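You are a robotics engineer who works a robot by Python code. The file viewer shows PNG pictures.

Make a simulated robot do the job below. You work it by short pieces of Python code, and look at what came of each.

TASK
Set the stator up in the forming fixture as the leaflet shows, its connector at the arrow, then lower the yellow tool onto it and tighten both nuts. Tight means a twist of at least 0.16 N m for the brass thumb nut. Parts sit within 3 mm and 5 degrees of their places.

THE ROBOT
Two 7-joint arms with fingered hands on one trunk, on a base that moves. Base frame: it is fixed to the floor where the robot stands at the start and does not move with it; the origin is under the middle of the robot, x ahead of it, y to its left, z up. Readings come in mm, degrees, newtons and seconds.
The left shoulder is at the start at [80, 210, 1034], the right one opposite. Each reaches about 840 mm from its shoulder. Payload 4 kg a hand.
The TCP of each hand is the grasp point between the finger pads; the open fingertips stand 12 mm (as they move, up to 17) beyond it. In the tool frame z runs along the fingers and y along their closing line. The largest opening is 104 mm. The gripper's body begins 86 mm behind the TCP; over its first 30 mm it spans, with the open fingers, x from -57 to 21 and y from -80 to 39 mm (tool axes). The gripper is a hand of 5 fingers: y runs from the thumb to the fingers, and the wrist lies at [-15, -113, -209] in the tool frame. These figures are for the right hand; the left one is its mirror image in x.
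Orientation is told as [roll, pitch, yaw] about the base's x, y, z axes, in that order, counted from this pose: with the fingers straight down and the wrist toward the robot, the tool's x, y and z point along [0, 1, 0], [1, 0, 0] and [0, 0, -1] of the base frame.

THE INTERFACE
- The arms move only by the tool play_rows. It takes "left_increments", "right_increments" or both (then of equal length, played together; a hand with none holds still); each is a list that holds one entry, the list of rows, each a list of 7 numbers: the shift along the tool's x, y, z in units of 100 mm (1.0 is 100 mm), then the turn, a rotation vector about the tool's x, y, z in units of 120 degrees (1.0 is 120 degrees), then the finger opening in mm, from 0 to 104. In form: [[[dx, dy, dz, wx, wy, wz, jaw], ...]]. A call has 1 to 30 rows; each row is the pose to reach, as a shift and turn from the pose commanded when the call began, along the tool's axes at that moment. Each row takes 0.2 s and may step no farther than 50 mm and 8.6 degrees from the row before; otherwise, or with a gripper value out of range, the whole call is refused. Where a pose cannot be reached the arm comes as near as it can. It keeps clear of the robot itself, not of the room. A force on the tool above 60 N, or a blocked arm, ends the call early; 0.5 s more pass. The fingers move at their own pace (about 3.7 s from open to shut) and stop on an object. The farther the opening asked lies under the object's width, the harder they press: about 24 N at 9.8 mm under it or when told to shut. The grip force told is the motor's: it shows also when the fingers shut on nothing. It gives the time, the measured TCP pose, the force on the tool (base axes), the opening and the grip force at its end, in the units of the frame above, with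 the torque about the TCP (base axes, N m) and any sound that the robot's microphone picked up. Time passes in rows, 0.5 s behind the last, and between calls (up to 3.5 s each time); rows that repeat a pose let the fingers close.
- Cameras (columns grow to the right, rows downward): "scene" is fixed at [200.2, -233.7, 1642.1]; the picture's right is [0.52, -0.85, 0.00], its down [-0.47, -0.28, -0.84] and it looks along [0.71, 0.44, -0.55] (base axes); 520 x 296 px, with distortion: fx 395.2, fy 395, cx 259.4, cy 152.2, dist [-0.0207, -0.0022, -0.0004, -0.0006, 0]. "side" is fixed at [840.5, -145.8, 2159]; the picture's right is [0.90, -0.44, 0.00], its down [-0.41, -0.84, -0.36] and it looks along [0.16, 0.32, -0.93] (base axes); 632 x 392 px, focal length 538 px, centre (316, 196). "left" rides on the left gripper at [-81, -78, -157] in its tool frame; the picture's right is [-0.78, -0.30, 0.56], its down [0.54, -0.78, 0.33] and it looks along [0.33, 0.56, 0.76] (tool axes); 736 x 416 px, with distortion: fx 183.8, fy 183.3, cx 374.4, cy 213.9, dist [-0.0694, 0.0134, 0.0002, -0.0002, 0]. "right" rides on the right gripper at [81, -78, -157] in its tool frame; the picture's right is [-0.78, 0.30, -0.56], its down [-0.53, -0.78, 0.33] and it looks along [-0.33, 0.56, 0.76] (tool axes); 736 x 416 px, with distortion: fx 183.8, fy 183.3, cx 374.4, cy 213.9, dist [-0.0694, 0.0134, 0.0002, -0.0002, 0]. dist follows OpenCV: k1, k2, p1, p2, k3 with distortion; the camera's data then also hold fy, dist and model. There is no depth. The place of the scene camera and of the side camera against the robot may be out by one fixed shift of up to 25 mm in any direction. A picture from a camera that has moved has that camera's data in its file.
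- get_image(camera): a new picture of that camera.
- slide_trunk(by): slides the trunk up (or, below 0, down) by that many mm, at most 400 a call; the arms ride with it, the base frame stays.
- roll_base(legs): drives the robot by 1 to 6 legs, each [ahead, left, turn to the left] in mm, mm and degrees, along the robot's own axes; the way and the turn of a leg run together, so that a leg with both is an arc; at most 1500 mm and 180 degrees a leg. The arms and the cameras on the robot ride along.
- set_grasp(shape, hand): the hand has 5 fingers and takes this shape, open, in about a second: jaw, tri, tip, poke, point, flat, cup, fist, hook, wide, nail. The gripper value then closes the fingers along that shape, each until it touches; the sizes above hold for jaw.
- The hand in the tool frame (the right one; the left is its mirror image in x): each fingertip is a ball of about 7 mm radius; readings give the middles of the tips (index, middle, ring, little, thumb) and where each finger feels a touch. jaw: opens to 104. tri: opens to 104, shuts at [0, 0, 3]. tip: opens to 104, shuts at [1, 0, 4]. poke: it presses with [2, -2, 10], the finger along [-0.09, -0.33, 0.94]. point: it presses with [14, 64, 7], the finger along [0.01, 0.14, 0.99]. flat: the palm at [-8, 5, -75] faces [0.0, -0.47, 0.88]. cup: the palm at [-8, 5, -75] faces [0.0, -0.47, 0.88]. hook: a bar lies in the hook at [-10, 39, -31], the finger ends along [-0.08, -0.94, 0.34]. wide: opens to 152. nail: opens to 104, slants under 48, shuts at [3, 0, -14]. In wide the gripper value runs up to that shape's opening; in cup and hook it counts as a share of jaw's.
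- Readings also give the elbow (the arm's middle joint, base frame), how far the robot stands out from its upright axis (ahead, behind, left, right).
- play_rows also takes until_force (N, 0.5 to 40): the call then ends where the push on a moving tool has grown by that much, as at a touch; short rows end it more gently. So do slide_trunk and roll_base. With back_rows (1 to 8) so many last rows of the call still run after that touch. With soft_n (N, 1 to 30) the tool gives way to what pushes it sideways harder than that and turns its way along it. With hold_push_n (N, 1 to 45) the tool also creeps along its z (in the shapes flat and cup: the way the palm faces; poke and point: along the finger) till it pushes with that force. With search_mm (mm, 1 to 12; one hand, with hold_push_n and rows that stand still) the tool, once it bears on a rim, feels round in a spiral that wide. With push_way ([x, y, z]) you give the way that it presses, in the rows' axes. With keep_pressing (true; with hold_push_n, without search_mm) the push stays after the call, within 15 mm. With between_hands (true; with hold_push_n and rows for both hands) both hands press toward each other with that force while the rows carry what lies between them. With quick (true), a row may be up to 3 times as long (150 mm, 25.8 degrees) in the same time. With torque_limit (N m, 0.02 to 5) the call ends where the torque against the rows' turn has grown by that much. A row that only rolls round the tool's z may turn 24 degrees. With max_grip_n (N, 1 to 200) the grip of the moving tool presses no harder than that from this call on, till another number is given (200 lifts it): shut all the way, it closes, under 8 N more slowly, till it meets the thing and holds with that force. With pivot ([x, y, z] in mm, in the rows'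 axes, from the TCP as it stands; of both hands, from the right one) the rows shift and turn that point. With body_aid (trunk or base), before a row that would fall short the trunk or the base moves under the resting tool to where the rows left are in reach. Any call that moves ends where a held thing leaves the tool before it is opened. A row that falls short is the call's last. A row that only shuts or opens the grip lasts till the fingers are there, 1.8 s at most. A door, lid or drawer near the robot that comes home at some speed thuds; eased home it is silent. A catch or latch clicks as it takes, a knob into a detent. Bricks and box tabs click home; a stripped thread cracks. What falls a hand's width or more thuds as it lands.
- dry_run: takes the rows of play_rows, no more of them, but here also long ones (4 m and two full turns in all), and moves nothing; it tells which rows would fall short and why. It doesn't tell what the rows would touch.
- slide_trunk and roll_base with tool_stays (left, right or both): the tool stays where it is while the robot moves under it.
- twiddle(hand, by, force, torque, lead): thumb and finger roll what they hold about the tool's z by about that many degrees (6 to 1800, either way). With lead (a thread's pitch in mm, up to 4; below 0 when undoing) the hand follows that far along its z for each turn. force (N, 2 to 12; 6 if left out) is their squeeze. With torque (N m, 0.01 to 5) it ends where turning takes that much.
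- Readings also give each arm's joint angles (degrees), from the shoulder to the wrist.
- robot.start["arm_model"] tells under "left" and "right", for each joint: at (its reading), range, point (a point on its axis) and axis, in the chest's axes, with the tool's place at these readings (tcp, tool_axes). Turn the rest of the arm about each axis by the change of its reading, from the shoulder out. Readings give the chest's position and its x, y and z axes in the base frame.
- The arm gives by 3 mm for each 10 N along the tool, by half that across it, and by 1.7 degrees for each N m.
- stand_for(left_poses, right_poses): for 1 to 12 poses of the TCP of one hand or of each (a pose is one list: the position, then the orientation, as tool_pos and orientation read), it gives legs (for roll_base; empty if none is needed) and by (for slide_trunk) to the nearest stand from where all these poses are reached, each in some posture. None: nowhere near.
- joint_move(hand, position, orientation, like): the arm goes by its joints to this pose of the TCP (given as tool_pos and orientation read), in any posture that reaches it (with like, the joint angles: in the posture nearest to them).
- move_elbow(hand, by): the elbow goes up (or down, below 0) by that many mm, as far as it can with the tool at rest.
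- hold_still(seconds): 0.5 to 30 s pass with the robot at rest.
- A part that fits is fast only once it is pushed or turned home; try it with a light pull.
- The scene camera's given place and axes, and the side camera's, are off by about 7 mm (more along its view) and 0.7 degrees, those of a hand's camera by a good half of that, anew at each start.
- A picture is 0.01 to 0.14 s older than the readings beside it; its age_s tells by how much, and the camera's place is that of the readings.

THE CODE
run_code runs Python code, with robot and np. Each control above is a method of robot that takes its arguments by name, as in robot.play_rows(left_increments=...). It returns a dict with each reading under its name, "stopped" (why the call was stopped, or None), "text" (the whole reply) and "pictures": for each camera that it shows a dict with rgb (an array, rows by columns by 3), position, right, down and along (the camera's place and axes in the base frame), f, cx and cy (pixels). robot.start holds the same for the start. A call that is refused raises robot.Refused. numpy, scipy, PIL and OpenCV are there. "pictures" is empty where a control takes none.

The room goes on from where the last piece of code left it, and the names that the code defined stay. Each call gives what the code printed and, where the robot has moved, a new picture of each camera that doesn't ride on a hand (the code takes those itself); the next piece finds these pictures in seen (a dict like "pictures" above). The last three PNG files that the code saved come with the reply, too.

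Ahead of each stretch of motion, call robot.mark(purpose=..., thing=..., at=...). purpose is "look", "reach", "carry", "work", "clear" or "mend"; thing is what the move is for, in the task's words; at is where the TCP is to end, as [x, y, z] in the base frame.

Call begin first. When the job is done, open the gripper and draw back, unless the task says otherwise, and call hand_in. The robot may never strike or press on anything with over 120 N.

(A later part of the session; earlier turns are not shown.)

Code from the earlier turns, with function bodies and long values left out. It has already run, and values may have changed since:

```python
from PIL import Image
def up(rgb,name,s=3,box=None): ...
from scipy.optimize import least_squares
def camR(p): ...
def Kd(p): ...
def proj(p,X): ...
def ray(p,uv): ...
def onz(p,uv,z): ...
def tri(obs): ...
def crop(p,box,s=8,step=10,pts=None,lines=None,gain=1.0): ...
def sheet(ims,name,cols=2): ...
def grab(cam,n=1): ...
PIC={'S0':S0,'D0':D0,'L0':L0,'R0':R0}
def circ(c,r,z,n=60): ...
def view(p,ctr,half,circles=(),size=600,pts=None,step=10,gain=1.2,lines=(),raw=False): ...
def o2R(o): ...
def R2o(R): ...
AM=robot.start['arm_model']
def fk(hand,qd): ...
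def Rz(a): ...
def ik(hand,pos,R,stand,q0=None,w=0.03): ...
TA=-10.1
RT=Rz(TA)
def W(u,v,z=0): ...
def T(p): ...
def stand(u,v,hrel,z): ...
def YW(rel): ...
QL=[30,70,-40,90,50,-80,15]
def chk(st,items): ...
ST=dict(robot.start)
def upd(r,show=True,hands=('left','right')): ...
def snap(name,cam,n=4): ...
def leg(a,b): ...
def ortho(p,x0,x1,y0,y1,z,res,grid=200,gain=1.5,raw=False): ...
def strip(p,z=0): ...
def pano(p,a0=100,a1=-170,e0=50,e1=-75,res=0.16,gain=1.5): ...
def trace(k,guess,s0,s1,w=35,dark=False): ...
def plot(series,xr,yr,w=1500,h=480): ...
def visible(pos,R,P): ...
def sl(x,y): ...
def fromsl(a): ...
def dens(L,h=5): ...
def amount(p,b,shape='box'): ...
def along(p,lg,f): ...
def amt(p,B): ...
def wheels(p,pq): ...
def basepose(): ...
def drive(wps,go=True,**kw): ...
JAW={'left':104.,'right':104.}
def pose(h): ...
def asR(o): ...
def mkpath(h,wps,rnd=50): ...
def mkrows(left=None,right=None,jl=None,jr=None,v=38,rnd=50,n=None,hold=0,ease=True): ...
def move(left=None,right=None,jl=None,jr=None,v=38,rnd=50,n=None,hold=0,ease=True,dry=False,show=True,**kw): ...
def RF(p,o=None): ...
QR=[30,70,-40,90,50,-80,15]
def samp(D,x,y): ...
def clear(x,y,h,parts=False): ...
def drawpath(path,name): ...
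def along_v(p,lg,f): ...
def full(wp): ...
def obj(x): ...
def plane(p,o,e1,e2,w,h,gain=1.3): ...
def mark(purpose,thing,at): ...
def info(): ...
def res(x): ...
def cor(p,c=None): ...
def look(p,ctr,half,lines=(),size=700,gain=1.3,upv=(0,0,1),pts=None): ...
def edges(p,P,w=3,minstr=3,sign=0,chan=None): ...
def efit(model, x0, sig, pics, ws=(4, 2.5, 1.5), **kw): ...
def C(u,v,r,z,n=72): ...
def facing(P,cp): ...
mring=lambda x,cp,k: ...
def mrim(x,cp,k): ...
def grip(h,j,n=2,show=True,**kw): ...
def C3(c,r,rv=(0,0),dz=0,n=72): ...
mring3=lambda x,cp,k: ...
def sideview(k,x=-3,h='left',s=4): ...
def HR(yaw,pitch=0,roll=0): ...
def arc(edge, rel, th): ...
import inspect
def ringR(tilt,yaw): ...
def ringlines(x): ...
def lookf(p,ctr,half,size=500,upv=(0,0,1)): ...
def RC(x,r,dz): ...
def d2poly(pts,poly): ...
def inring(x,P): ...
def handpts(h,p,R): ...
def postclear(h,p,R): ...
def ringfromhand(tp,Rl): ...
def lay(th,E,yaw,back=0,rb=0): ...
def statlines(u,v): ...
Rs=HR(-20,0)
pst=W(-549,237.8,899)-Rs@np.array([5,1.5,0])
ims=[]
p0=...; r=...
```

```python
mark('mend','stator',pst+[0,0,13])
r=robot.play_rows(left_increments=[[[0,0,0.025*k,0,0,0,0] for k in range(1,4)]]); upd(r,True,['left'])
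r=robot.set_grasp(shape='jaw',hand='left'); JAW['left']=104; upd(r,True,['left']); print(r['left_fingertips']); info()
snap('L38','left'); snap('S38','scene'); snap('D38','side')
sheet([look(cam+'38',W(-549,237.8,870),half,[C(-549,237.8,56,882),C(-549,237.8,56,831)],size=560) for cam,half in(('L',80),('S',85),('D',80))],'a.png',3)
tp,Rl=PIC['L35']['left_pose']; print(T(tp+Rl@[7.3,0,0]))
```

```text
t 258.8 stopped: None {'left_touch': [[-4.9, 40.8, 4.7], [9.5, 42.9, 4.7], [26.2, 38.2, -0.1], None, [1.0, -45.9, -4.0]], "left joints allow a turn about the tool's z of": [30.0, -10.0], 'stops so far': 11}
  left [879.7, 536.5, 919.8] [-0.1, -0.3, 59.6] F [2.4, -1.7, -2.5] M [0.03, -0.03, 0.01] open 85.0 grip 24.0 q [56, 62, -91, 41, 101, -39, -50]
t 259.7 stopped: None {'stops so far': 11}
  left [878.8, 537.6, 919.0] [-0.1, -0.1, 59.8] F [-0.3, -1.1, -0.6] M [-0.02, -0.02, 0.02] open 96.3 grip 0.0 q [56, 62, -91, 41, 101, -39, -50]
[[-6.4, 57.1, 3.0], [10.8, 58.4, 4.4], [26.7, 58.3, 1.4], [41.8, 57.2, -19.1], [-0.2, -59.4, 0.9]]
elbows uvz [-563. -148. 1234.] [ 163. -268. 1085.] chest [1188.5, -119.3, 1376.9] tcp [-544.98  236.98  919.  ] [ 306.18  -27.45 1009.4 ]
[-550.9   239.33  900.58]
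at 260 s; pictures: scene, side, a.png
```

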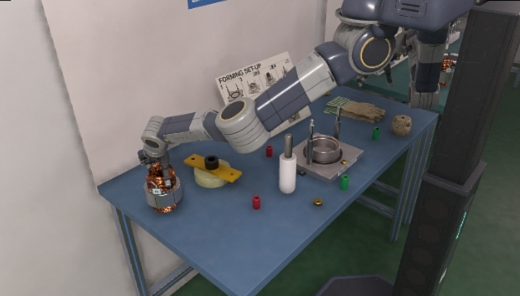

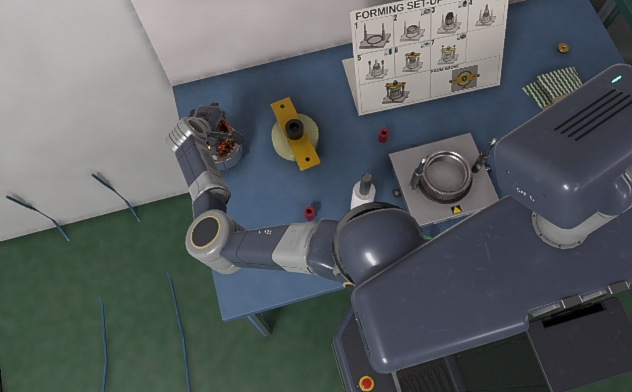

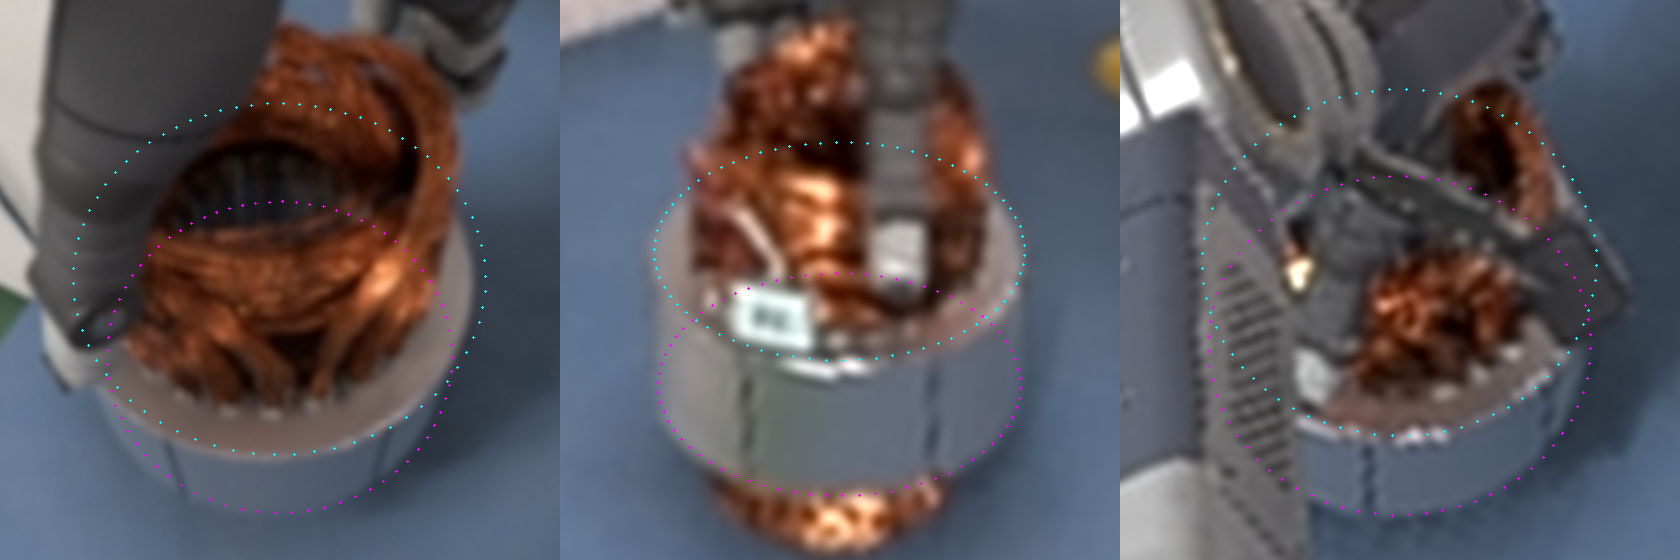

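```python
Rs2=HR(-20,-4); pst=W(-552,237,911)-Rs2@np.array([5,-0.5,0])
r=move([(pst,Rs2)],v=6,ease=False)
r=grip('left',0,n=4); info()
mark('carry','stator',W(4,2,937))
p0,R0=pose('left'); up_=R0.T@[0,0,1]
r=robot.play_rows(left_increments=[[[*(up_*0.03*min(k,4)),0,0,0,0] for k in range(1,8)]]); upd(r,True,['left']); print(r['left_fingertips']); info()
snap('L39','left'); snap('S39','scene'); snap('D39','side')
sheet([look(cam+'39',W(-549,237.8,870),half,[C(-552,237,56,882),C(-552,237,56,831)],size=560) for cam,half in(('L',80),('S',85),('D',80))],'a.png',3)
```

```text
t 261.3 stopped: None {'left_touch': [[-4.5, 44.8, -20.3], None, None, None, None], "left joints allow a turn about the tool's z of": [30.0, -10.0], 'stops so far': 11}
  left [877.3, 533.6, 909.6] [-0.3, -3.9, 59.9] F [1.6, 1.3, -0.1] M [0.0, 0.02, -0.03] open 98.0 grip 0.0 q [58, 58, -88, 41, 103, -37, -56]
t 263.0 stopped: None {'left_mean force': [0.32, -1.0, 0.5], 'left_touch': [[-5.6, 44.9, -19.0], [10.8, 45.8, 3.0], [26.6, 43.5, 0.4], None, [0.1, -43.9, 2.4]], 'right_mean force': [0.07, -0.04, 0.0], "left joints allow a turn about the tool's z of": [30.0, -10.0], 'stops so far': 11}
  left [876.4, 533.9, 911.0] [-0.4, -3.6, 59.9] F [-0.3, -3.1, 1.2] M [-0.05, 0.04, -0.01] open 83.1 grip 24.5 q [58, 58, -89, 41, 103, -37, -56]
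  tips [[-6.9, 56.9, 3.3], [10.7, 51.4, 3.8], [27.1, 47.7, 0.3], [43.2, 49.1, -15.6], [-0.5, -47.1, 2.7]]
elbows uvz [-559. -161. 1220.] [ 163. -268. 1085.] chest [1189.8, -120.7, 1376.7] tcp [-546.69  232.92  911.  ] [ 306.51  -26.99 1008.7 ]
t 264.5 stopped: None {'left_mean force': [1.14, -2.54, -13.04], 'left_touch': [[-6.0, 45.1, -12.3], [11.4, 46.4, 4.1], [26.2, 42.8, 0.1], None, [-0.8, -42.3, 3.9]], 'right_mean force': [-0.03, -0.09, -0.08], "left joints allow a turn about the tool's z of": [30.0, -10.0], 'stops so far': 11}
  left [877.9, 532.0, 915.3] [-0.6, -3.5, 59.8] F [2.3, -2.1, -12.7] M [-0.02, 0.02, 0.0] open 83.2 grip 24.3 q [59, 59, -89, 43, 102, -38, -54]
[[-5.9, 53.7, 3.0], [10.7, 51.4, 3.8], [27.1, 47.7, 0.3], [43.2, 49.1, -15.6], [-1.8, -46.8, 2.7]]
elbows uvz [-566. -163. 1222.] [ 163. -268. 1085.] chest [1189.1, -118.3, 1377.3] tcp [-544.88  231.31  915.3 ] [ 304.9   -25.95 1009.4 ]
at 265 s; pictures: scene, side, a.png
```

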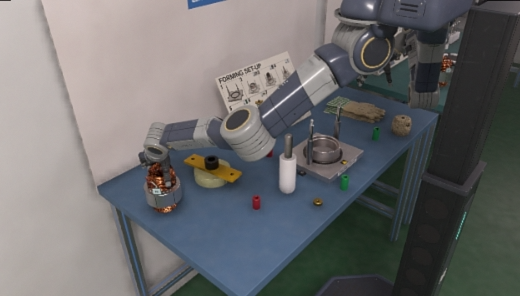

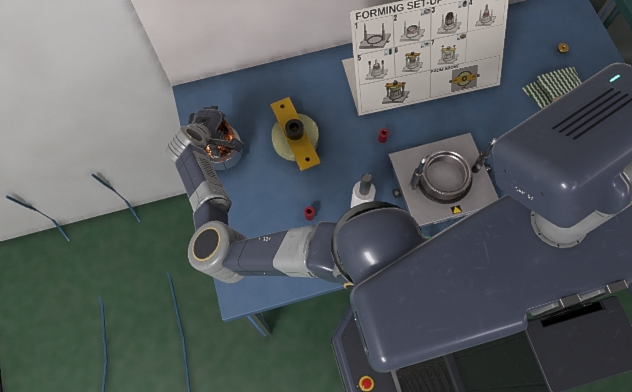

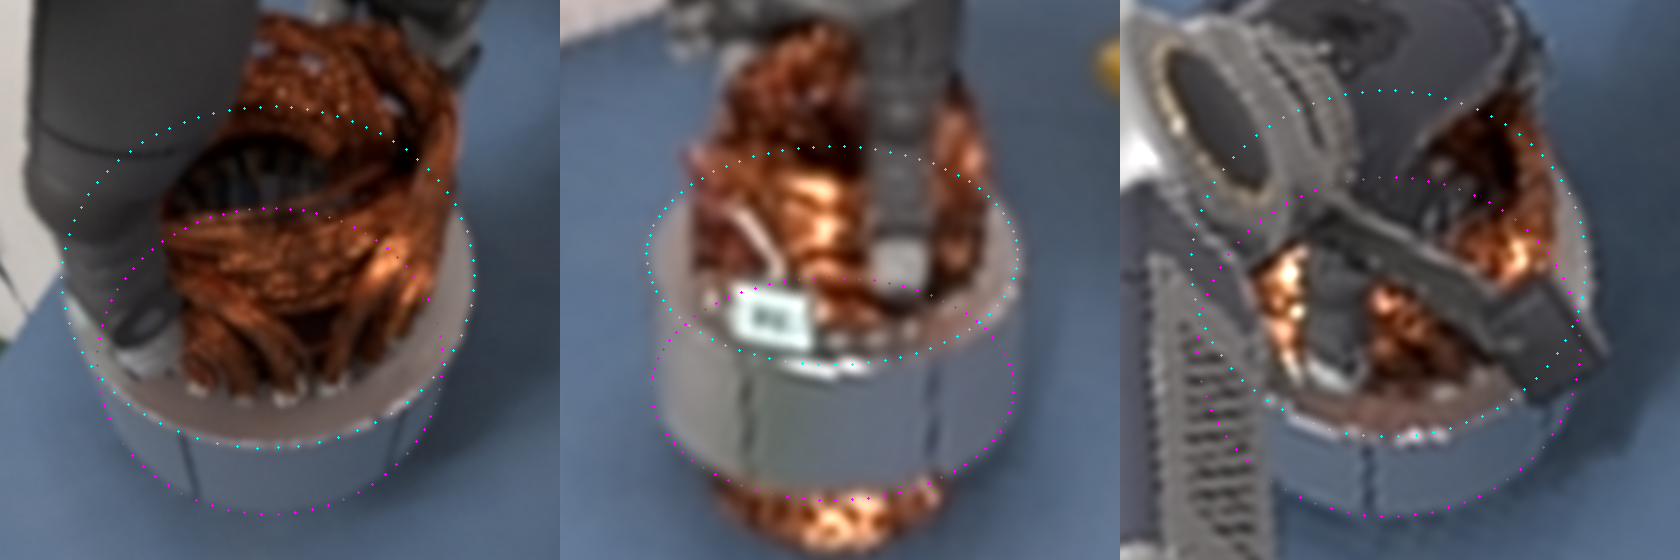

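```python
mark('look','stator',pose('left')[0]+[0,0,6])
p0,R0=pose('left'); up_=R0.T@[0,0,1]
r=robot.play_rows(left_increments=[[[*(up_*-0.035*min(k,2)),0,0,0,0 if k<2 else 98] for k in range(1,5)]]); JAW['left']=98; upd(r,True,['left']); print(r['left_fingertips'])
r=robot.play_rows(left_increments=[[[*(up_*0.007*k+np.array([0,0.018*k,0])),0,0,0,98] for k in range(1,9)]],until_force=4.5); upd(r,True,['left']); print(r['left_fingertips'])
r=robot.play_rows(left_increments=[[[*(up_*0.015*min(k,3)),0,0,0,98] for k in range(1,8)]]); upd(r,True,['left']); print(r['left_fingertips']); info()
F=np.array(r['left_mean force']); print('F table',(HR(-20,0).T@F).round(2))
```

```text
t 266.5 stopped: None {'left_mean force': [0.45, -0.06, 0.44], 'left_touch': [[-5.1, 43.2, -14.1], None, None, None, [0.2, -42.8, -19.1]], 'right_mean force': [0.03, 0.2, -0.28], "left joints allow a turn about the tool's z of": [30.0, -10.0], 'stops so far': 11}
  left [878.9, 535.5, 914.9] [-0.4, -3.9, 60.0] F [0.6, -1.6, 0.3] M [0.0, -0.01, 0.01] open 96.4 grip 4.9 q [58, 59, -88, 42, 102, -38, -55]
[[-6.0, 56.5, 3.0], [11.3, 55.6, 3.3], [26.3, 53.9, -0.2], [43.4, 52.8, -17.1], [0.1, -56.3, 3.6]]
t 268.0 stopped: stopped in row 5 (left hand): the force on the tool changed by as much as was asked; the commanded pose now lies on the row's line, as far along as the tool got {'left_touch': [[-5.3, 42.9, -12.1], None, None, None, [0.1, -43.2, -17.4]], "left joints allow a turn about the tool's z of": [30.0, -10.0], 'stops so far': 11, 'stopped in row 5 (left hand)': "the force on the tool changed by as much as was asked; the commanded pose now lies on the row's line, as far along as the tool got"}
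  left [879.3, 535.3, 917.5] [-0.4, -3.8, 59.9] F [-2.8, -7.6, 2.4] M [0.02, 0.01, 0.01] open 95.6 grip 8.7 q [58, 59, -88, 42, 102, -38, -54]
[[-6.1, 54.6, 3.8], [11.0, 53.1, 4.1], [27.4, 53.3, 0.9], [43.1, 51.6, -15.9], [0.3, -57.8, 1.4]]
t 269.2 stopped: stopped in row 6 (left hand): the held thing left the tool; the commanded pose is now the measured one {'left_mean force': [-0.82, -2.44, 0.47], 'left_touch': [None, None, None, None, [0.6, -44.6, -15.6]], 'right_mean force': [-0.12, -0.48, -0.26], "left joints allow a turn about the tool's z of": [30.0, -10.0], 'stops so far': 11, 'stopped in row 6 (left hand)': 'the held thing left the tool; the commanded pose is now the measured one'}
  left [881.5, 538.1, 919.1] [-0.4, -3.9, 59.9] F [-1.1, -2.4, 0.1] M [0.02, 0.0, 0.02] open 96.2 grip 0.1 q [58, 59, -88, 42, 102, -38, -53]
[[-6.0, 55.9, 4.0], [10.8, 56.6, 3.5], [26.8, 57.5, -0.2], [42.3, 54.5, -18.5], [-0.5, -58.5, 2.2]]
elbows uvz [-565. -159. 1222.] [ 163. -268. 1085.] chest [1189.6, -119.8, 1377.0] tcp [-542.41  237.95  919.1 ] [ 305.72  -27.13 1008.9 ]
F table [-0.51 -2.52 -0.47]
at 269 s; pictures: scene, side
```

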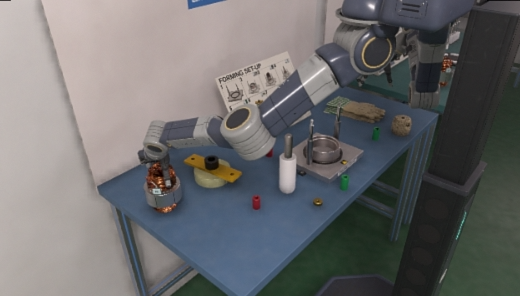

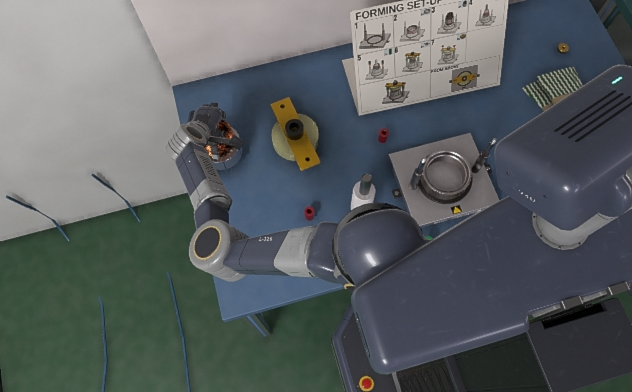

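```python
am=robot.start['arm_model']['right']
print(am)
print(QL,QR)
snap('S40','scene'); snap('D40','side'); snap('L40','left')
up(PIC['S40']['rgb'],'a.png',3)
```

```text
{'at': [-62.92, 83.49, 33.94, 107.83, -74.32, -115.32, -28.62], 'range': [[-107.0, 107.0], [-66.0, 124.0], [-147.0, 147.0], [2.0, 147.0], [-164.0, 164.0], [-115.0, 115.0], [-172.0, 172.0]], 'point': [[77.4, -211.8, 69.9], [77.6, -211.7, -0.1], [118.3, -132.0, -10.0], [202.6, 57.2, -49.8], [226.6, -0.3, 25.9], [302.8, -88.9, 193.1], [345.1, -88.8, 137.4]], 'axis': [[0.0023, 0.0016, -1.0], [0.8903, -0.4553, 0.0013], [0.4526, 0.8848, -0.1108], [0.7111, -0.4331, -0.5538], [0.3736, -0.4345, 0.8195], [-0.3812, -0.8774, -0.2914], [0.6046, 0.0018, -0.7965]], 'slides': [False, False, False, False, False, False, False], 'tcp': [417.0, -73.5, -15.7], 'tool_axes': [[-0.0003, 1.0, 0.002], [1.0, 0.0003, 0.0035], [0.0035, 0.002, -1.0]]}
[30, 70, -40, 90, 50, -80, 15] [30, 70, -40, 90, 50, -80, 15]
at 269 s; pictures: a.png
```

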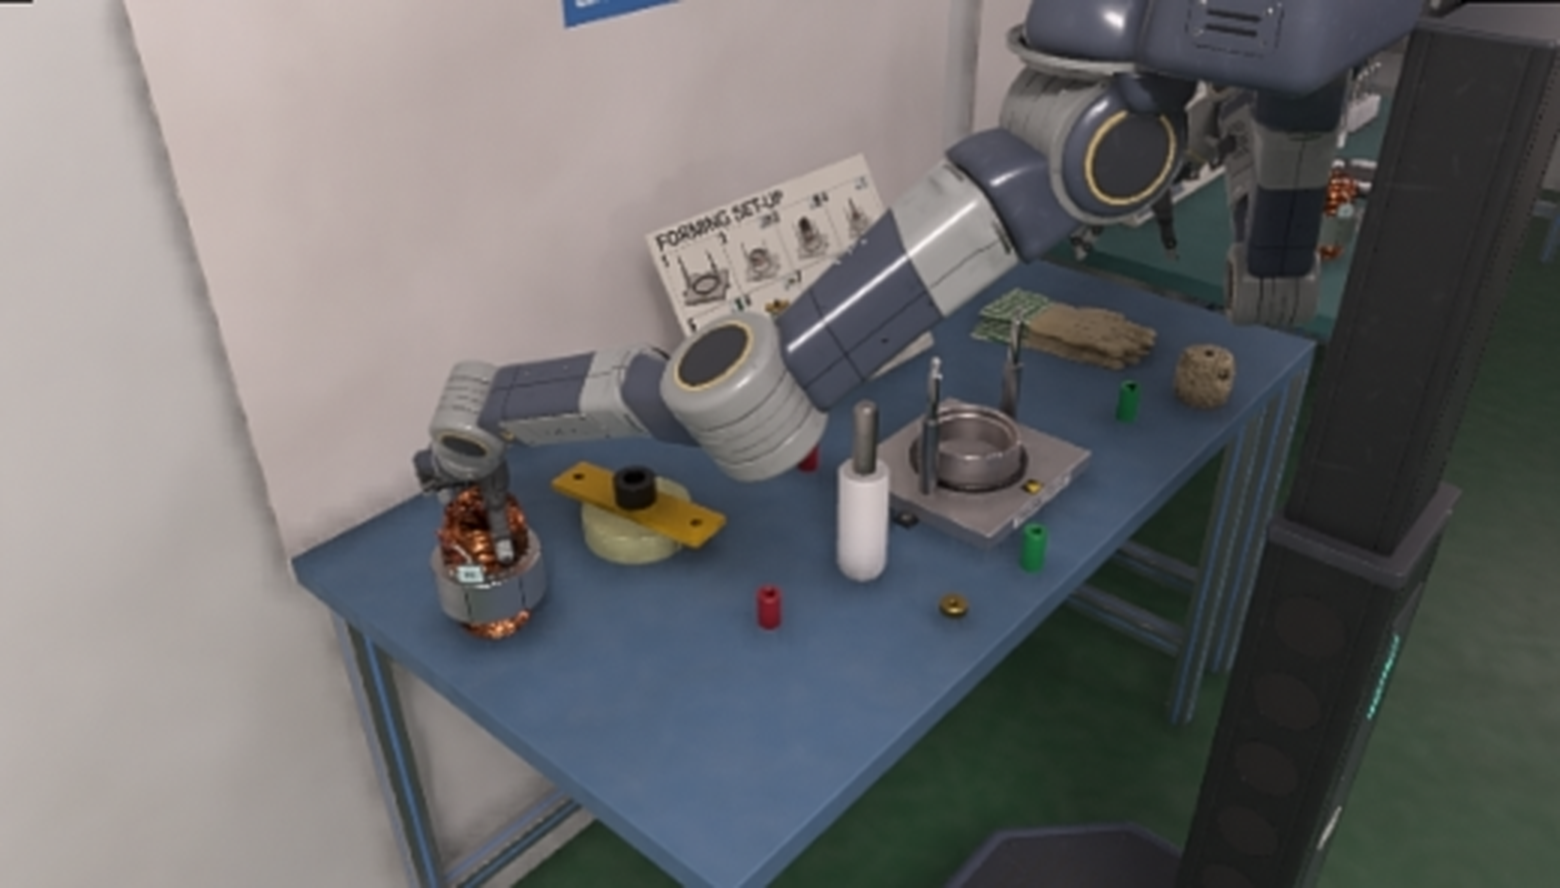

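```python
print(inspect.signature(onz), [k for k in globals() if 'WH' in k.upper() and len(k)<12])
for z in(150,250,350):
    print(z,[T(onz(cor(PIC['S40']),np.array(px)/3,z)).round()[:2].tolist() for px in((948,887),(1020,830),(1130,823),(1185,858))],[T(onz(cor(PIC['D40']),px,z)).round()[:2].tolist() for px in((333,345),(345,325),(342,390))])
print(robot.start['stands out'])
ff=np.array([0,0.882,0.471]); nn=np.array([0,-0.471,0.882]); TIP=np.array([0,105,-19.])
def supR(A,sig,upw=True):
    a=np.radians(A); s=np.radians(sig); f=RT@np.array([-np.cos(a)*np.cos(s),-np.sin(a)*np.cos(s),-np.sin(s)])
    n=np.array([0,0,1.])-f*f[2]; n/=np.linalg.norm(n); n*=1 if upw else -1
    return np.c_[f,n,np.cross(f,n)]@np.c_[ff,nn,np.cross(ff,nn)].T
def supP(u,v,zl,A,R,r=51): a=np.radians(A); return W(u+r*np.cos(a),v+r*np.sin(a),zl-7)-R@TIP
rng=np.random.default_rng(0)
lo,hi=np.array(AM['right']['range']).T
def bestik(h,p,R,st,n=12,q0=None):
    out=[]
    for i in range(n):
        s0=(lo+hi)/2+rng.uniform(-.4,.4,7)*(hi-lo) if (i or q0 is None) else q0
        q,e,pts=ik(h,p,R,st,s0,w=0.01)
        out.append((e>2,-min((q-lo).min(),(hi-q).min()),e,q,pts))
    out.sort(key=lambda o:(o[0],o[1] if not o[0] else o[2])); return out[0]
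for st_ in((-123,-560,0,1200),(-50,-580,0,1150),(-250,-600,0,1200),(-123,-450,0,1250)):
    st=stand(*st_); print('stand',st_)
    for nm,(u,v,zl) in(('pick',(-450,-115,831)),('mid',(0,-135,925)),('place',(0,0,882))):
        for upw in(True,False):
            R=supR(300,10,upw); o=bestik('right',supP(u,v,zl,300,R),R,st,8)
            print('  ',nm,'up  ' if upw else 'down','err',round(o[2]),'margin',round(-o[1]),o[3].round(),'elbow',T(o[4][3]).round(),'wrist',T(o[4][5]).round())
        o=bestik('left',W(u,v,zl+85),HR(30,0),st,1,np.array(QL,float)); print('  ',nm,'LEFT','err',round(o[2]),'margin',round(-o[1]),o[3].round(),'elbow',T(o[4][3]).round())
```

```text
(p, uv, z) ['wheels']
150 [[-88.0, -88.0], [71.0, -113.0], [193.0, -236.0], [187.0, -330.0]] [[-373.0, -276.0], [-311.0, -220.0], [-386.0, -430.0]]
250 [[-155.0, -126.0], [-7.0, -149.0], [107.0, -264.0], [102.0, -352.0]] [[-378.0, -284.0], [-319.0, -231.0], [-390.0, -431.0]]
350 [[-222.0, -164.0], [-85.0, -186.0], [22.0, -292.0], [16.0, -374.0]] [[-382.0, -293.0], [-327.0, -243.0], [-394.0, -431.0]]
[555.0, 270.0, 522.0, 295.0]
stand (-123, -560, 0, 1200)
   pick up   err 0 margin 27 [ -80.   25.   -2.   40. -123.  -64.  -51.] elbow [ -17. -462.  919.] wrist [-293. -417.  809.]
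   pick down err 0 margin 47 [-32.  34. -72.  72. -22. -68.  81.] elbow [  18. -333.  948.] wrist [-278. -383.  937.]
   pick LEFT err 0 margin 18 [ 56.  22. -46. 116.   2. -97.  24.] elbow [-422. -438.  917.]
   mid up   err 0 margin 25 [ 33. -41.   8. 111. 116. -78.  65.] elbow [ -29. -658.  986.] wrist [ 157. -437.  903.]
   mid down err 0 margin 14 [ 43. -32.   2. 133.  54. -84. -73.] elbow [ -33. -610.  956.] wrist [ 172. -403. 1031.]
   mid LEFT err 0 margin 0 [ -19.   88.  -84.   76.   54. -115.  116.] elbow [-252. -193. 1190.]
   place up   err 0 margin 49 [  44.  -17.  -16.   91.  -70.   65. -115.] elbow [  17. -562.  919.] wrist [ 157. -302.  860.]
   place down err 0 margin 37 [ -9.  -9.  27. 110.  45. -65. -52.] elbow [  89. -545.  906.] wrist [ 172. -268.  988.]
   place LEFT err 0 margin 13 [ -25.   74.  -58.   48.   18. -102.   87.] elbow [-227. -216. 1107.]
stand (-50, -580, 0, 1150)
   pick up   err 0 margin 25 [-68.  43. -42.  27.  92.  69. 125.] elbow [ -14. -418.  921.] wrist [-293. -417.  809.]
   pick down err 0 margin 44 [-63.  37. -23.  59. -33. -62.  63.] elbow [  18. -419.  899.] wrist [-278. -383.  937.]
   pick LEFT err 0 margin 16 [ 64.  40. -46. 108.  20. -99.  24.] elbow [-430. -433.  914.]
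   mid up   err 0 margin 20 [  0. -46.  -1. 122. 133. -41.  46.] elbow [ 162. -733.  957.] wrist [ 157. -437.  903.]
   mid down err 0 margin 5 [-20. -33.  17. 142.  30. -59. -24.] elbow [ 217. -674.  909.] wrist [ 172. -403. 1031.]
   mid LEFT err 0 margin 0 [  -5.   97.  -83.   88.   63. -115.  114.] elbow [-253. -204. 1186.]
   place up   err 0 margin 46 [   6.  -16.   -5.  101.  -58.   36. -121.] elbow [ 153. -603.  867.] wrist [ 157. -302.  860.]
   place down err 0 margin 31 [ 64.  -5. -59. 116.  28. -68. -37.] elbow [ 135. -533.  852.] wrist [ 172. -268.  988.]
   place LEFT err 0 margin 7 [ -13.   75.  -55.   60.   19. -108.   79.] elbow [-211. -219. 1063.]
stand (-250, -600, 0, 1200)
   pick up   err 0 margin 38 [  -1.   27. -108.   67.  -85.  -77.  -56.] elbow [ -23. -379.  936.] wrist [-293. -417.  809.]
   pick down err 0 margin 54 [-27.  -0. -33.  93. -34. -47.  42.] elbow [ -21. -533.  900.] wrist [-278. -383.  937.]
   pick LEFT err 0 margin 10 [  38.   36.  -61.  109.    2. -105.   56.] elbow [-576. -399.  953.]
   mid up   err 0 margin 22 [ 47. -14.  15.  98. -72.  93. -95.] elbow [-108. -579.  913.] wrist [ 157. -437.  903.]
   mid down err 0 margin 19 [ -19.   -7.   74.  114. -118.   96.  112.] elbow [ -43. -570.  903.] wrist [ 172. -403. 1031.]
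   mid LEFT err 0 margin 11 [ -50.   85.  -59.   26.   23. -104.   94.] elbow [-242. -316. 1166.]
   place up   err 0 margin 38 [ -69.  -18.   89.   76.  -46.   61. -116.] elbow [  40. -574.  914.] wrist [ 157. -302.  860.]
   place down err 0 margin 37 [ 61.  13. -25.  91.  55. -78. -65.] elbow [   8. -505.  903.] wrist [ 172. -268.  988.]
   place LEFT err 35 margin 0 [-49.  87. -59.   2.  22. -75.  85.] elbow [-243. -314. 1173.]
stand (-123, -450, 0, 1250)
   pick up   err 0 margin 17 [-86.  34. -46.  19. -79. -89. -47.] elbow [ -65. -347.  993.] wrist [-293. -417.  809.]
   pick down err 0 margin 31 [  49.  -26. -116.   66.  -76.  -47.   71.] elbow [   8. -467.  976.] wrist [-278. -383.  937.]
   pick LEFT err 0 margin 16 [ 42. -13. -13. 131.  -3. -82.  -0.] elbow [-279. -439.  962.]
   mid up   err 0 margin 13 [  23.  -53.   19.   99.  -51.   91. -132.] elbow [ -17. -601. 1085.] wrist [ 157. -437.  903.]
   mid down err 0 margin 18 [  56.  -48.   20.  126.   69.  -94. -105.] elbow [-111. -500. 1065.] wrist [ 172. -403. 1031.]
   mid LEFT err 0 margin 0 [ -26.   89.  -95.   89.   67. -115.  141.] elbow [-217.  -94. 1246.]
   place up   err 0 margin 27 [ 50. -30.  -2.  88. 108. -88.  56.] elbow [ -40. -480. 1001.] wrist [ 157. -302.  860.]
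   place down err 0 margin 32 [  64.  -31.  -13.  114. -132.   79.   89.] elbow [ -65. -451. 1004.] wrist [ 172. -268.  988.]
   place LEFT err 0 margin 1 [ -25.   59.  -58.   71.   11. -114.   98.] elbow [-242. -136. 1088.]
at 269 s; pictures: none, as the robot has not moved
```

```python
tp,Rl=PIC['L40']['left_pose']; print(T(tp+Rl@[0.6,-44.6,-15.6]+HR(-20,0)@[5,44.7,0]))
sheet([look(cam+'40',W(-549,237.8,870),half,[C(-551,239.5,56,882),C(-551,239.5,56,831)],size=560) for cam,half in(('L',80),('S',85),('D',80))],'a.png',3)
snap('R40','right'); sheet([Image.fromarray(PIC['R40']['rgb']),Image.fromarray(PIC['L40']['rgb']),Image.fromarray(PIC['R19']['rgb']),Image.fromarray(PIC['L19']['rgb'])],'b.png',2)
st=stand(-123,-598,0,1200); R=supR(300,10,True); p=supP(-400,-115,831,300,R)
qc=np.array(ST['right_joint angles']); sols=[]
for i in range(40):
    q,e,pts=ik('right',p,R,st,(lo+hi)/2+rng.uniform(-.4,.4,7)*(hi-lo) if i else qc,w=0.01)
    if e<2: sols.append((np.abs(q-qc).max(),min((q-lo).min(),(hi-q).min()),q,T(pts[3])))
for s_ in sorted(sols,key=lambda s:s[0]): print(round(s_[0]),round(s_[1]),s_[2].round(),s_[3].round())
```

```text
[-548.07  239.09  931.63]
73 15 [ 74. -51. -58.  52. 115. -61.  -4.] [-137. -604. 1019.]
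76 18 [ 72. -48. -62.  52. 122. -58.  -5.] [-124. -610. 1007.]
82 3 [ 90. -63. -27.  52.  75. -79.  -2.] [-188. -531. 1082.]
83 2 [ 92. -64. -24.  52.  71. -81.  -3.] [-190. -519. 1087.]
84 0 [ 97. -66. -16.  52.  61. -86.  -5.] [-192. -492. 1096.]
110 28 [ -33.   41. -105.   52.  -58.  -87.  -51.] [  -7. -341.  979.]
122 36 [-32.  33. -88.  52. -76. -79. -54.] [  20. -372.  947.]
172 3 [-96.  61. 144.  52.  86. -74.  -1.] [-178. -558. 1067.]
173 4 [-96.  60. 143.  52.  87. -73.  -1.] [-178. -559. 1066.]
175 33 [ -74.   16.    2.   52. -129.  -56.  -49.] [  28. -504.  906.]
179 27 [ -80.   16.   11.   52. -133.  -55.  -47.] [  25. -513.  906.]
184 0 [-107.   50.  121.   52.  117.  -60.   -4.] [-133. -606. 1016.]
197 11 [  80.  -19. -136.   52. -151.  -51.  -41.] [   8. -548.  912.]
199 11 [  78.  -20. -133.   52. -153.  -50.  -40.] [   5. -552.  913.]
202 46 [-37.  23. -63.  52.  84.  69. 125.] [  36. -420.  921.]
205 44 [-55.  17. -28.  52.  65.  61. 128.] [  36. -472.  908.]
205 44 [-58.  17. -23.  52.  62.  60. 128.] [  35. -477.  907.]
206 43 [-63.  16. -16.  52.  59.  59. 129.] [  33. -485.  906.]
206 41 [-66.  16. -11.  52.  57.  58. 130.] [  32. -490.  906.]
207 37 [-70.  16.  -4.  52.  54.  57. 131.] [  30. -498.  906.]
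207 36 [-71.  16.  -3.  52.  54.  57. 131.] [  30. -498.  906.]
207 35 [-72.  16.  -2.  52.  53.  56. 131.] [  30. -500.  906.]
209 29 [-78.  16.   8.  52.  49.  55. 132.] [  26. -510.  906.]
210 0 [  72.  -23. -119.   52. -164.  -49.  -35.] [  -8. -569.  920.]
210 0 [  72.  -23. -119.   52. -164.  -49.  -35.] [  -8. -569.  920.]
212 17 [-90.  17.  27.  52.  39.  53. 135.] [  18. -530.  908.]
225 23 [  69.  -25. -110.   52.    8.   48.  149.] [ -19. -581.  926.]
246 2 [ 68. -42. -73.  52. -42.  53. 170.] [ -96. -614.  982.]
249 0 [ 69. -45. -69.  52. -49.  55. 172.] [-108. -614.  993.]
249 0 [ 69. -45. -69.  52. -49.  55. 172.] [-108. -614.  993.]
at 269 s; pictures: a.png, b.png
```

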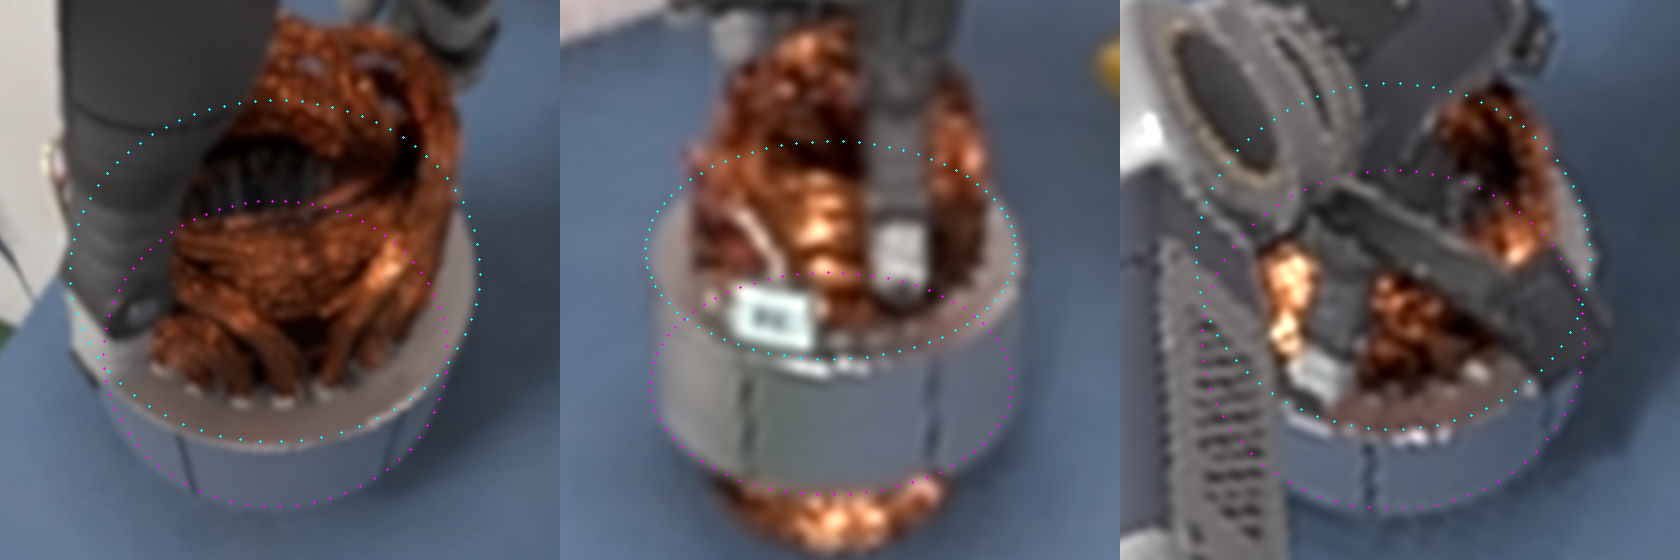

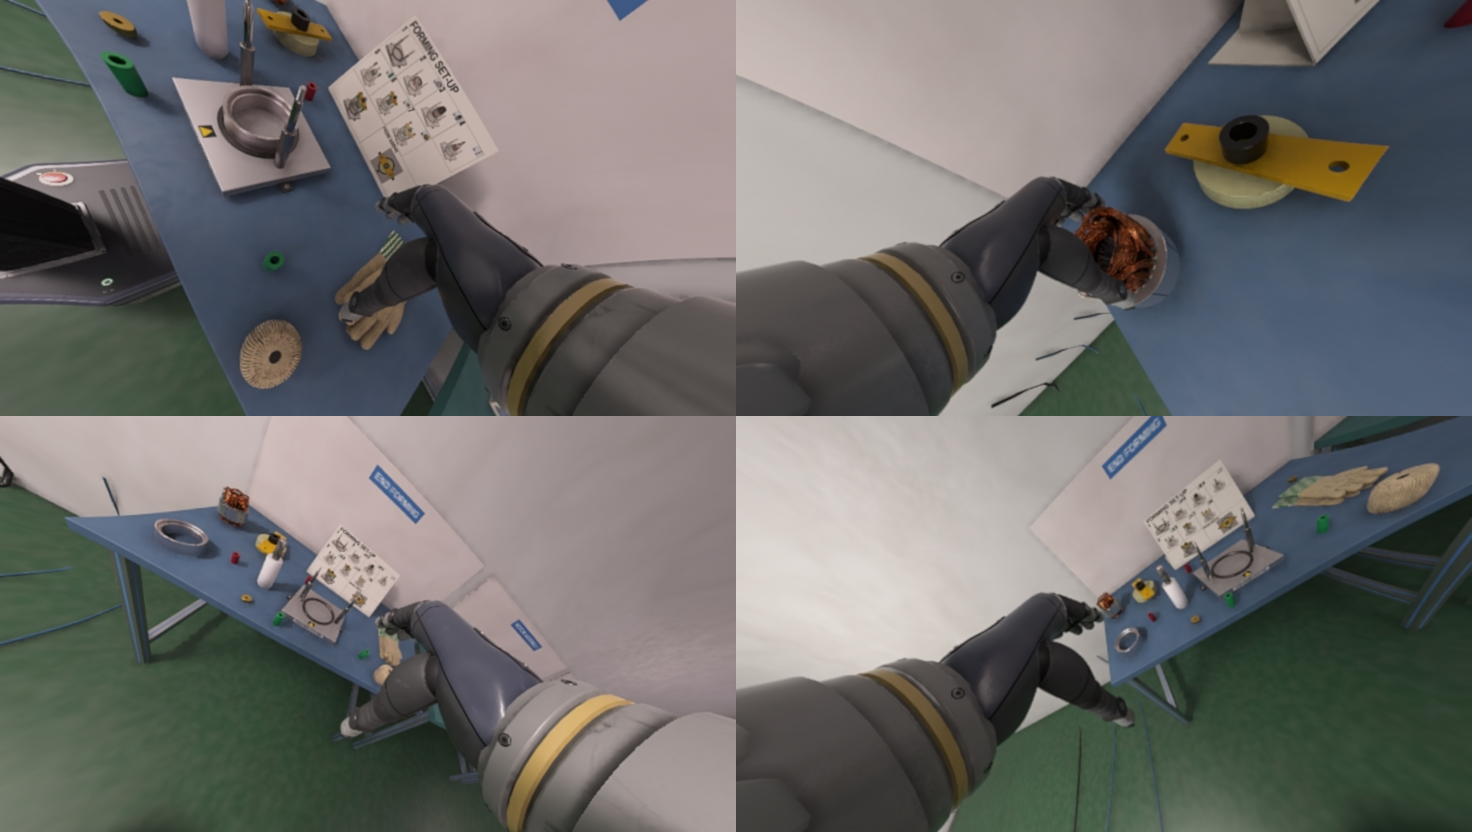

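```python
Rs3=HR(-20,-1); pst=W(-549.5,238,916)-Rs3@np.array([6,-0.5,0])
mark('reach','stator',pst)
r=move([(pst,Rs3)],v=5,ease=False)
r=grip('left',0,n=3); info()
def coilc(r=None):
    P=np.array([t for t in ST['left_touch'] if t is not None])
    s=least_squares(lambda c:np.hypot(*(P[:,:2]-c).T)-45,[6,0]); tp,Rl=pose('left'); print('coil centre in tool',s.x.round(1),'table',T(tp+Rl@np.r_[s.x,0]).round(1)); return s.x
cc=coilc()
print(basepose())
```

```text
t 271.1 stopped: None {'left_touch': [None, None, None, None, [1.1, -45.7, -14.7]], "left joints allow a turn about the tool's z of": [30.0, -10.0], 'stops so far': 11}
  left [877.8, 536.4, 917.9] [-0.1, -0.9, 59.9] F [0.1, -0.7, -0.4] M [-0.02, -0.01, 0.03] open 95.3 grip 0.2 q [56, 60, -90, 41, 100, -39, -50]
t 272.8 stopped: None {'left_mean force': [-0.69, -1.64, 0.8], 'left_touch': [[-5.5, 43.0, -11.7], [9.3, 44.3, 3.8], [26.2, 40.3, 0.8], None, [1.4, -44.9, -4.5]], 'right_mean force': [0.07, -0.07, -0.2], "left joints allow a turn about the tool's z of": [30.0, -10.0], 'stops so far': 11}
  left [876.7, 535.3, 916.8] [-0.1, -1.0, 59.9] F [-1.2, -2.7, 1.3] M [0.07, -0.03, -0.02] open 88.6 grip 24.4 q [56, 60, -90, 41, 100, -39, -51]
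  tips [[-5.9, 48.7, 4.9], [11.6, 49.5, 4.0], [27.7, 45.7, 1.0], [42.8, 46.6, -13.6], [0.1, -50.6, 4.3]]
elbows uvz [-562. -150. 1229.] [ 163. -268. 1085.] chest [1189.6, -120.2, 1377.0] tcp [-546.64  234.35  916.8 ] [ 305.74  -27.23 1008.9 ]
coil centre in tool [ 6.8 -0.4] table [-553.2  236.3  916.8]
[1190.2  -122.05   80.08]
at 273 s; pictures: scene, side
```

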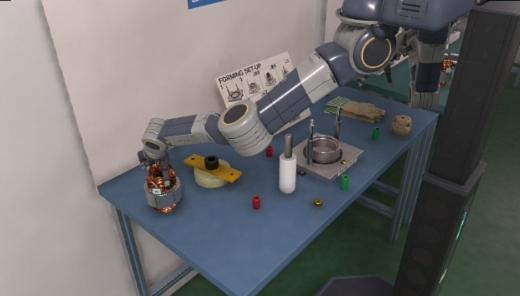

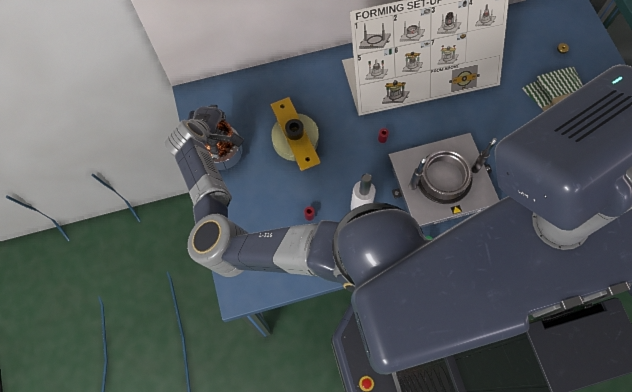

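```python
mark('carry','stator',W(-395,-112,917))
b=basepose(); tgt=W(-123,-598)
r=drive([(tgt[0],tgt[1],TA+90)],until_force=25); info(); print(r['left_fingertips']); coilc()
snap('L41','left'); snap('S41','scene'); snap('D41','side')
cs=T(pose('left')[0]+pose('left')[1]@[6.8,-0.4,0])
sheet([look(cam+'41',W(cs[0],cs[1],870),half,[C(cs[0],cs[1],56,882),C(cs[0],cs[1],56,831)],size=560) for cam,half in(('L',80),('S',85),('D',80))],'a.png',3)
```

```text
[-240.    1.   -0.] wheel clearance [669. 970. 646. 947.]
t 278.1 stopped: None {'left_touch': [[-4.5, 45.1, -11.8], [9.9, 45.8, 4.3], [27.3, 41.4, 0.2], None, [2.5, -43.2, -0.9]], 'stops so far': 11}
  left [837.2, 304.5, 918.0] [-0.1, -1.0, 59.9] F [1.9, 5.7, -0.2] M [0.0, 0.04, -0.07] open 88.7 grip 24.2 q [56, 61, -89, 41, 100, -39, -50]
  right [1628.2, -106.1, 1007.7] [0.2, -0.3, 114.8] F [0.2, -0.6, -0.8] M [-0.02, 0.02, 0.0] open 103.6 grip 0.0 q [77, 18, -19, 95, 46, -108, -77]
[1147.0, -360.4, 80.3] [1148.2, -354.9, 1377.6] uv [-123.35 -597.26    0.  ] out [673.0, 270.0, 530.0, 568.0]
elbows uvz [-562. -389. 1231.] [ 160. -507. 1087.] chest [1148.2, -354.9, 1377.6] tcp [-545.06    0.2   918.  ] [ 305.69 -265.32 1007.7 ]
[[-5.9, 50.2, 5.2], [10.6, 50.4, 3.5], [27.3, 46.8, -0.7], [42.8, 46.6, -13.6], [0.8, -48.1, 3.5]]
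coil centre in tool [6.6 1.4] table [-550.8    3.7  918. ]
at 278 s; pictures: scene, side, a.png
```

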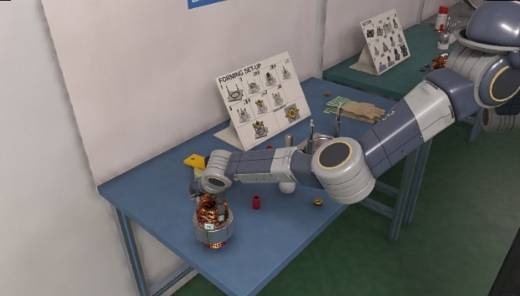

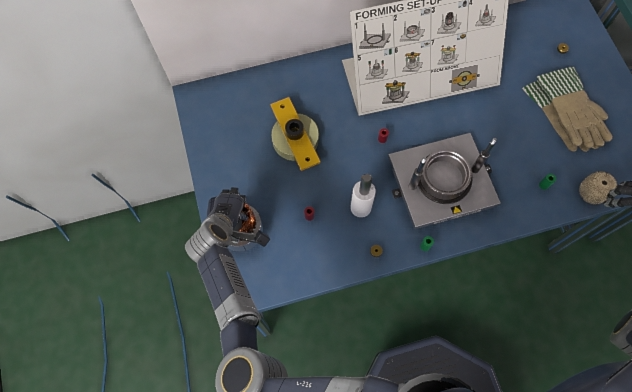

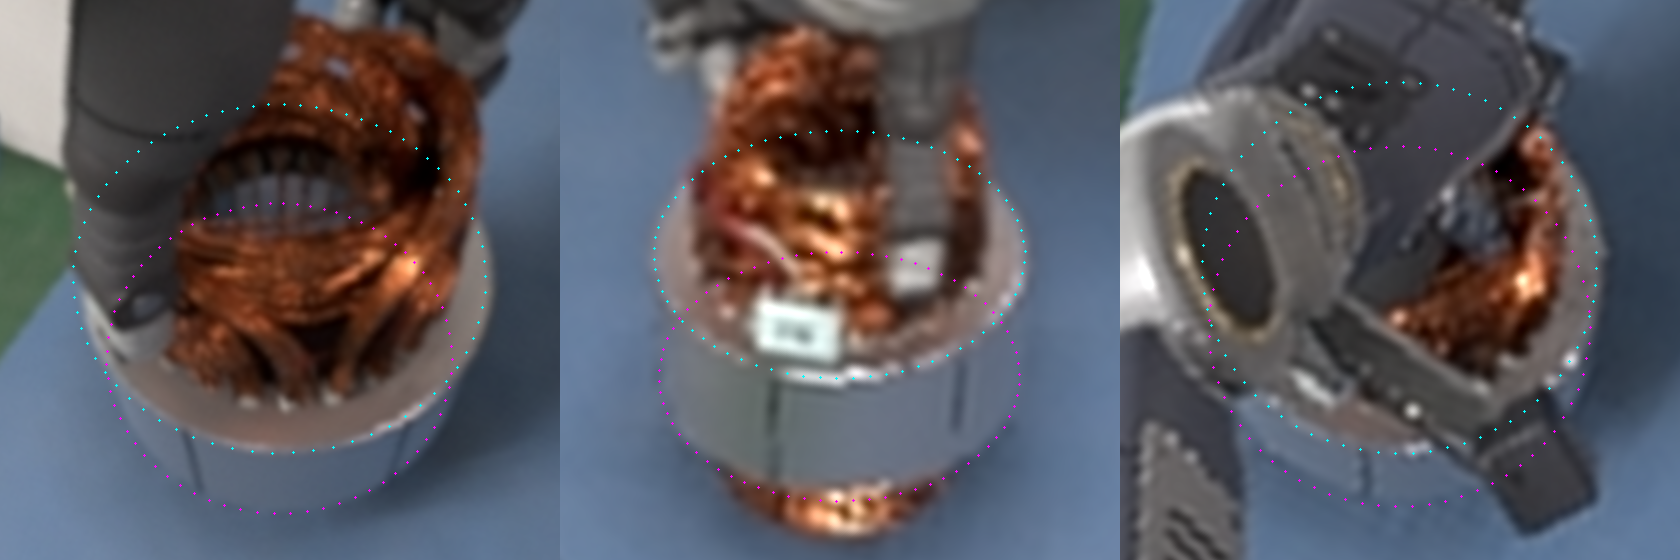

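```python
CO=np.array([6.5,0,0])
def topP(u,v,z,yw,pt=-1): R=HR(yw,pt); return (W(u,v,z)-R@CO,R)
wl=[topP(-515,-62,918,8),topP(-398,-112,918,34)]
r=move(wl,v=14,rnd=50,dry=True)
if 'every row is in reach' in r['text']:
    r=move(wl,v=14,rnd=50); info(); print(r['left_fingertips']); coilc()
    snap('L42','left'); snap('S42','scene'); snap('D42','side')
    cs=T(pose('left')[0]+pose('left')[1]@[6.8,1,0])
    sheet([look(cam+'42',W(cs[0],cs[1],870),half,[C(cs[0],cs[1],56,882),C(cs[0],cs[1],56,831)],size=560) for cam,half in(('L',80),('S',85),('D',80))],'a.png',3)
```

```text
25 rows; every row is in reach
left fingertips at the last pose, as now bent (base frame): [[953.0, 218.0, 915.0], [938.0, 211.0, 915.0], [923.0, 201.0, 919.0], [910.0, 195.0, 933.0], [987.0, 126.0, 914.0]]
t 283.4 stopped: None {'left_touch': [[-3.5, 44.1, -11.5], [11.4, 45.1, 4.3], [26.4, 42.8, -0.4], None, [2.6, -44.0, -1.5]], "left joints allow a turn about the tool's z of": [70.0, -140.0], 'stops so far': 11}
  left [963.2, 171.4, 918.3] [0.1, -1.1, 113.9] F [-4.8, 3.6, -3.3] M [-0.1, 0.0, -0.03] open 87.8 grip 24.0 q [67, 37, -101, 91, 0, -71, 74]
elbows uvz [-507. -469. 1142.] [ 163. -505. 1086.] chest [1146.2, -353.9, 1377.1] tcp [-397.67 -108.74  918.3 ] [ 304.97 -265.86 1008.8 ]
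[[-5.3, 48.1, 4.5], [12.3, 48.9, 4.2], [27.3, 46.8, -0.7], [42.8, 46.6, -13.6], [0.8, -49.6, 3.6]]
coil centre in tool [9.5 0.7] table [-405.9 -113.5  918.3]
at 283 s; pictures: scene, side, a.png
```

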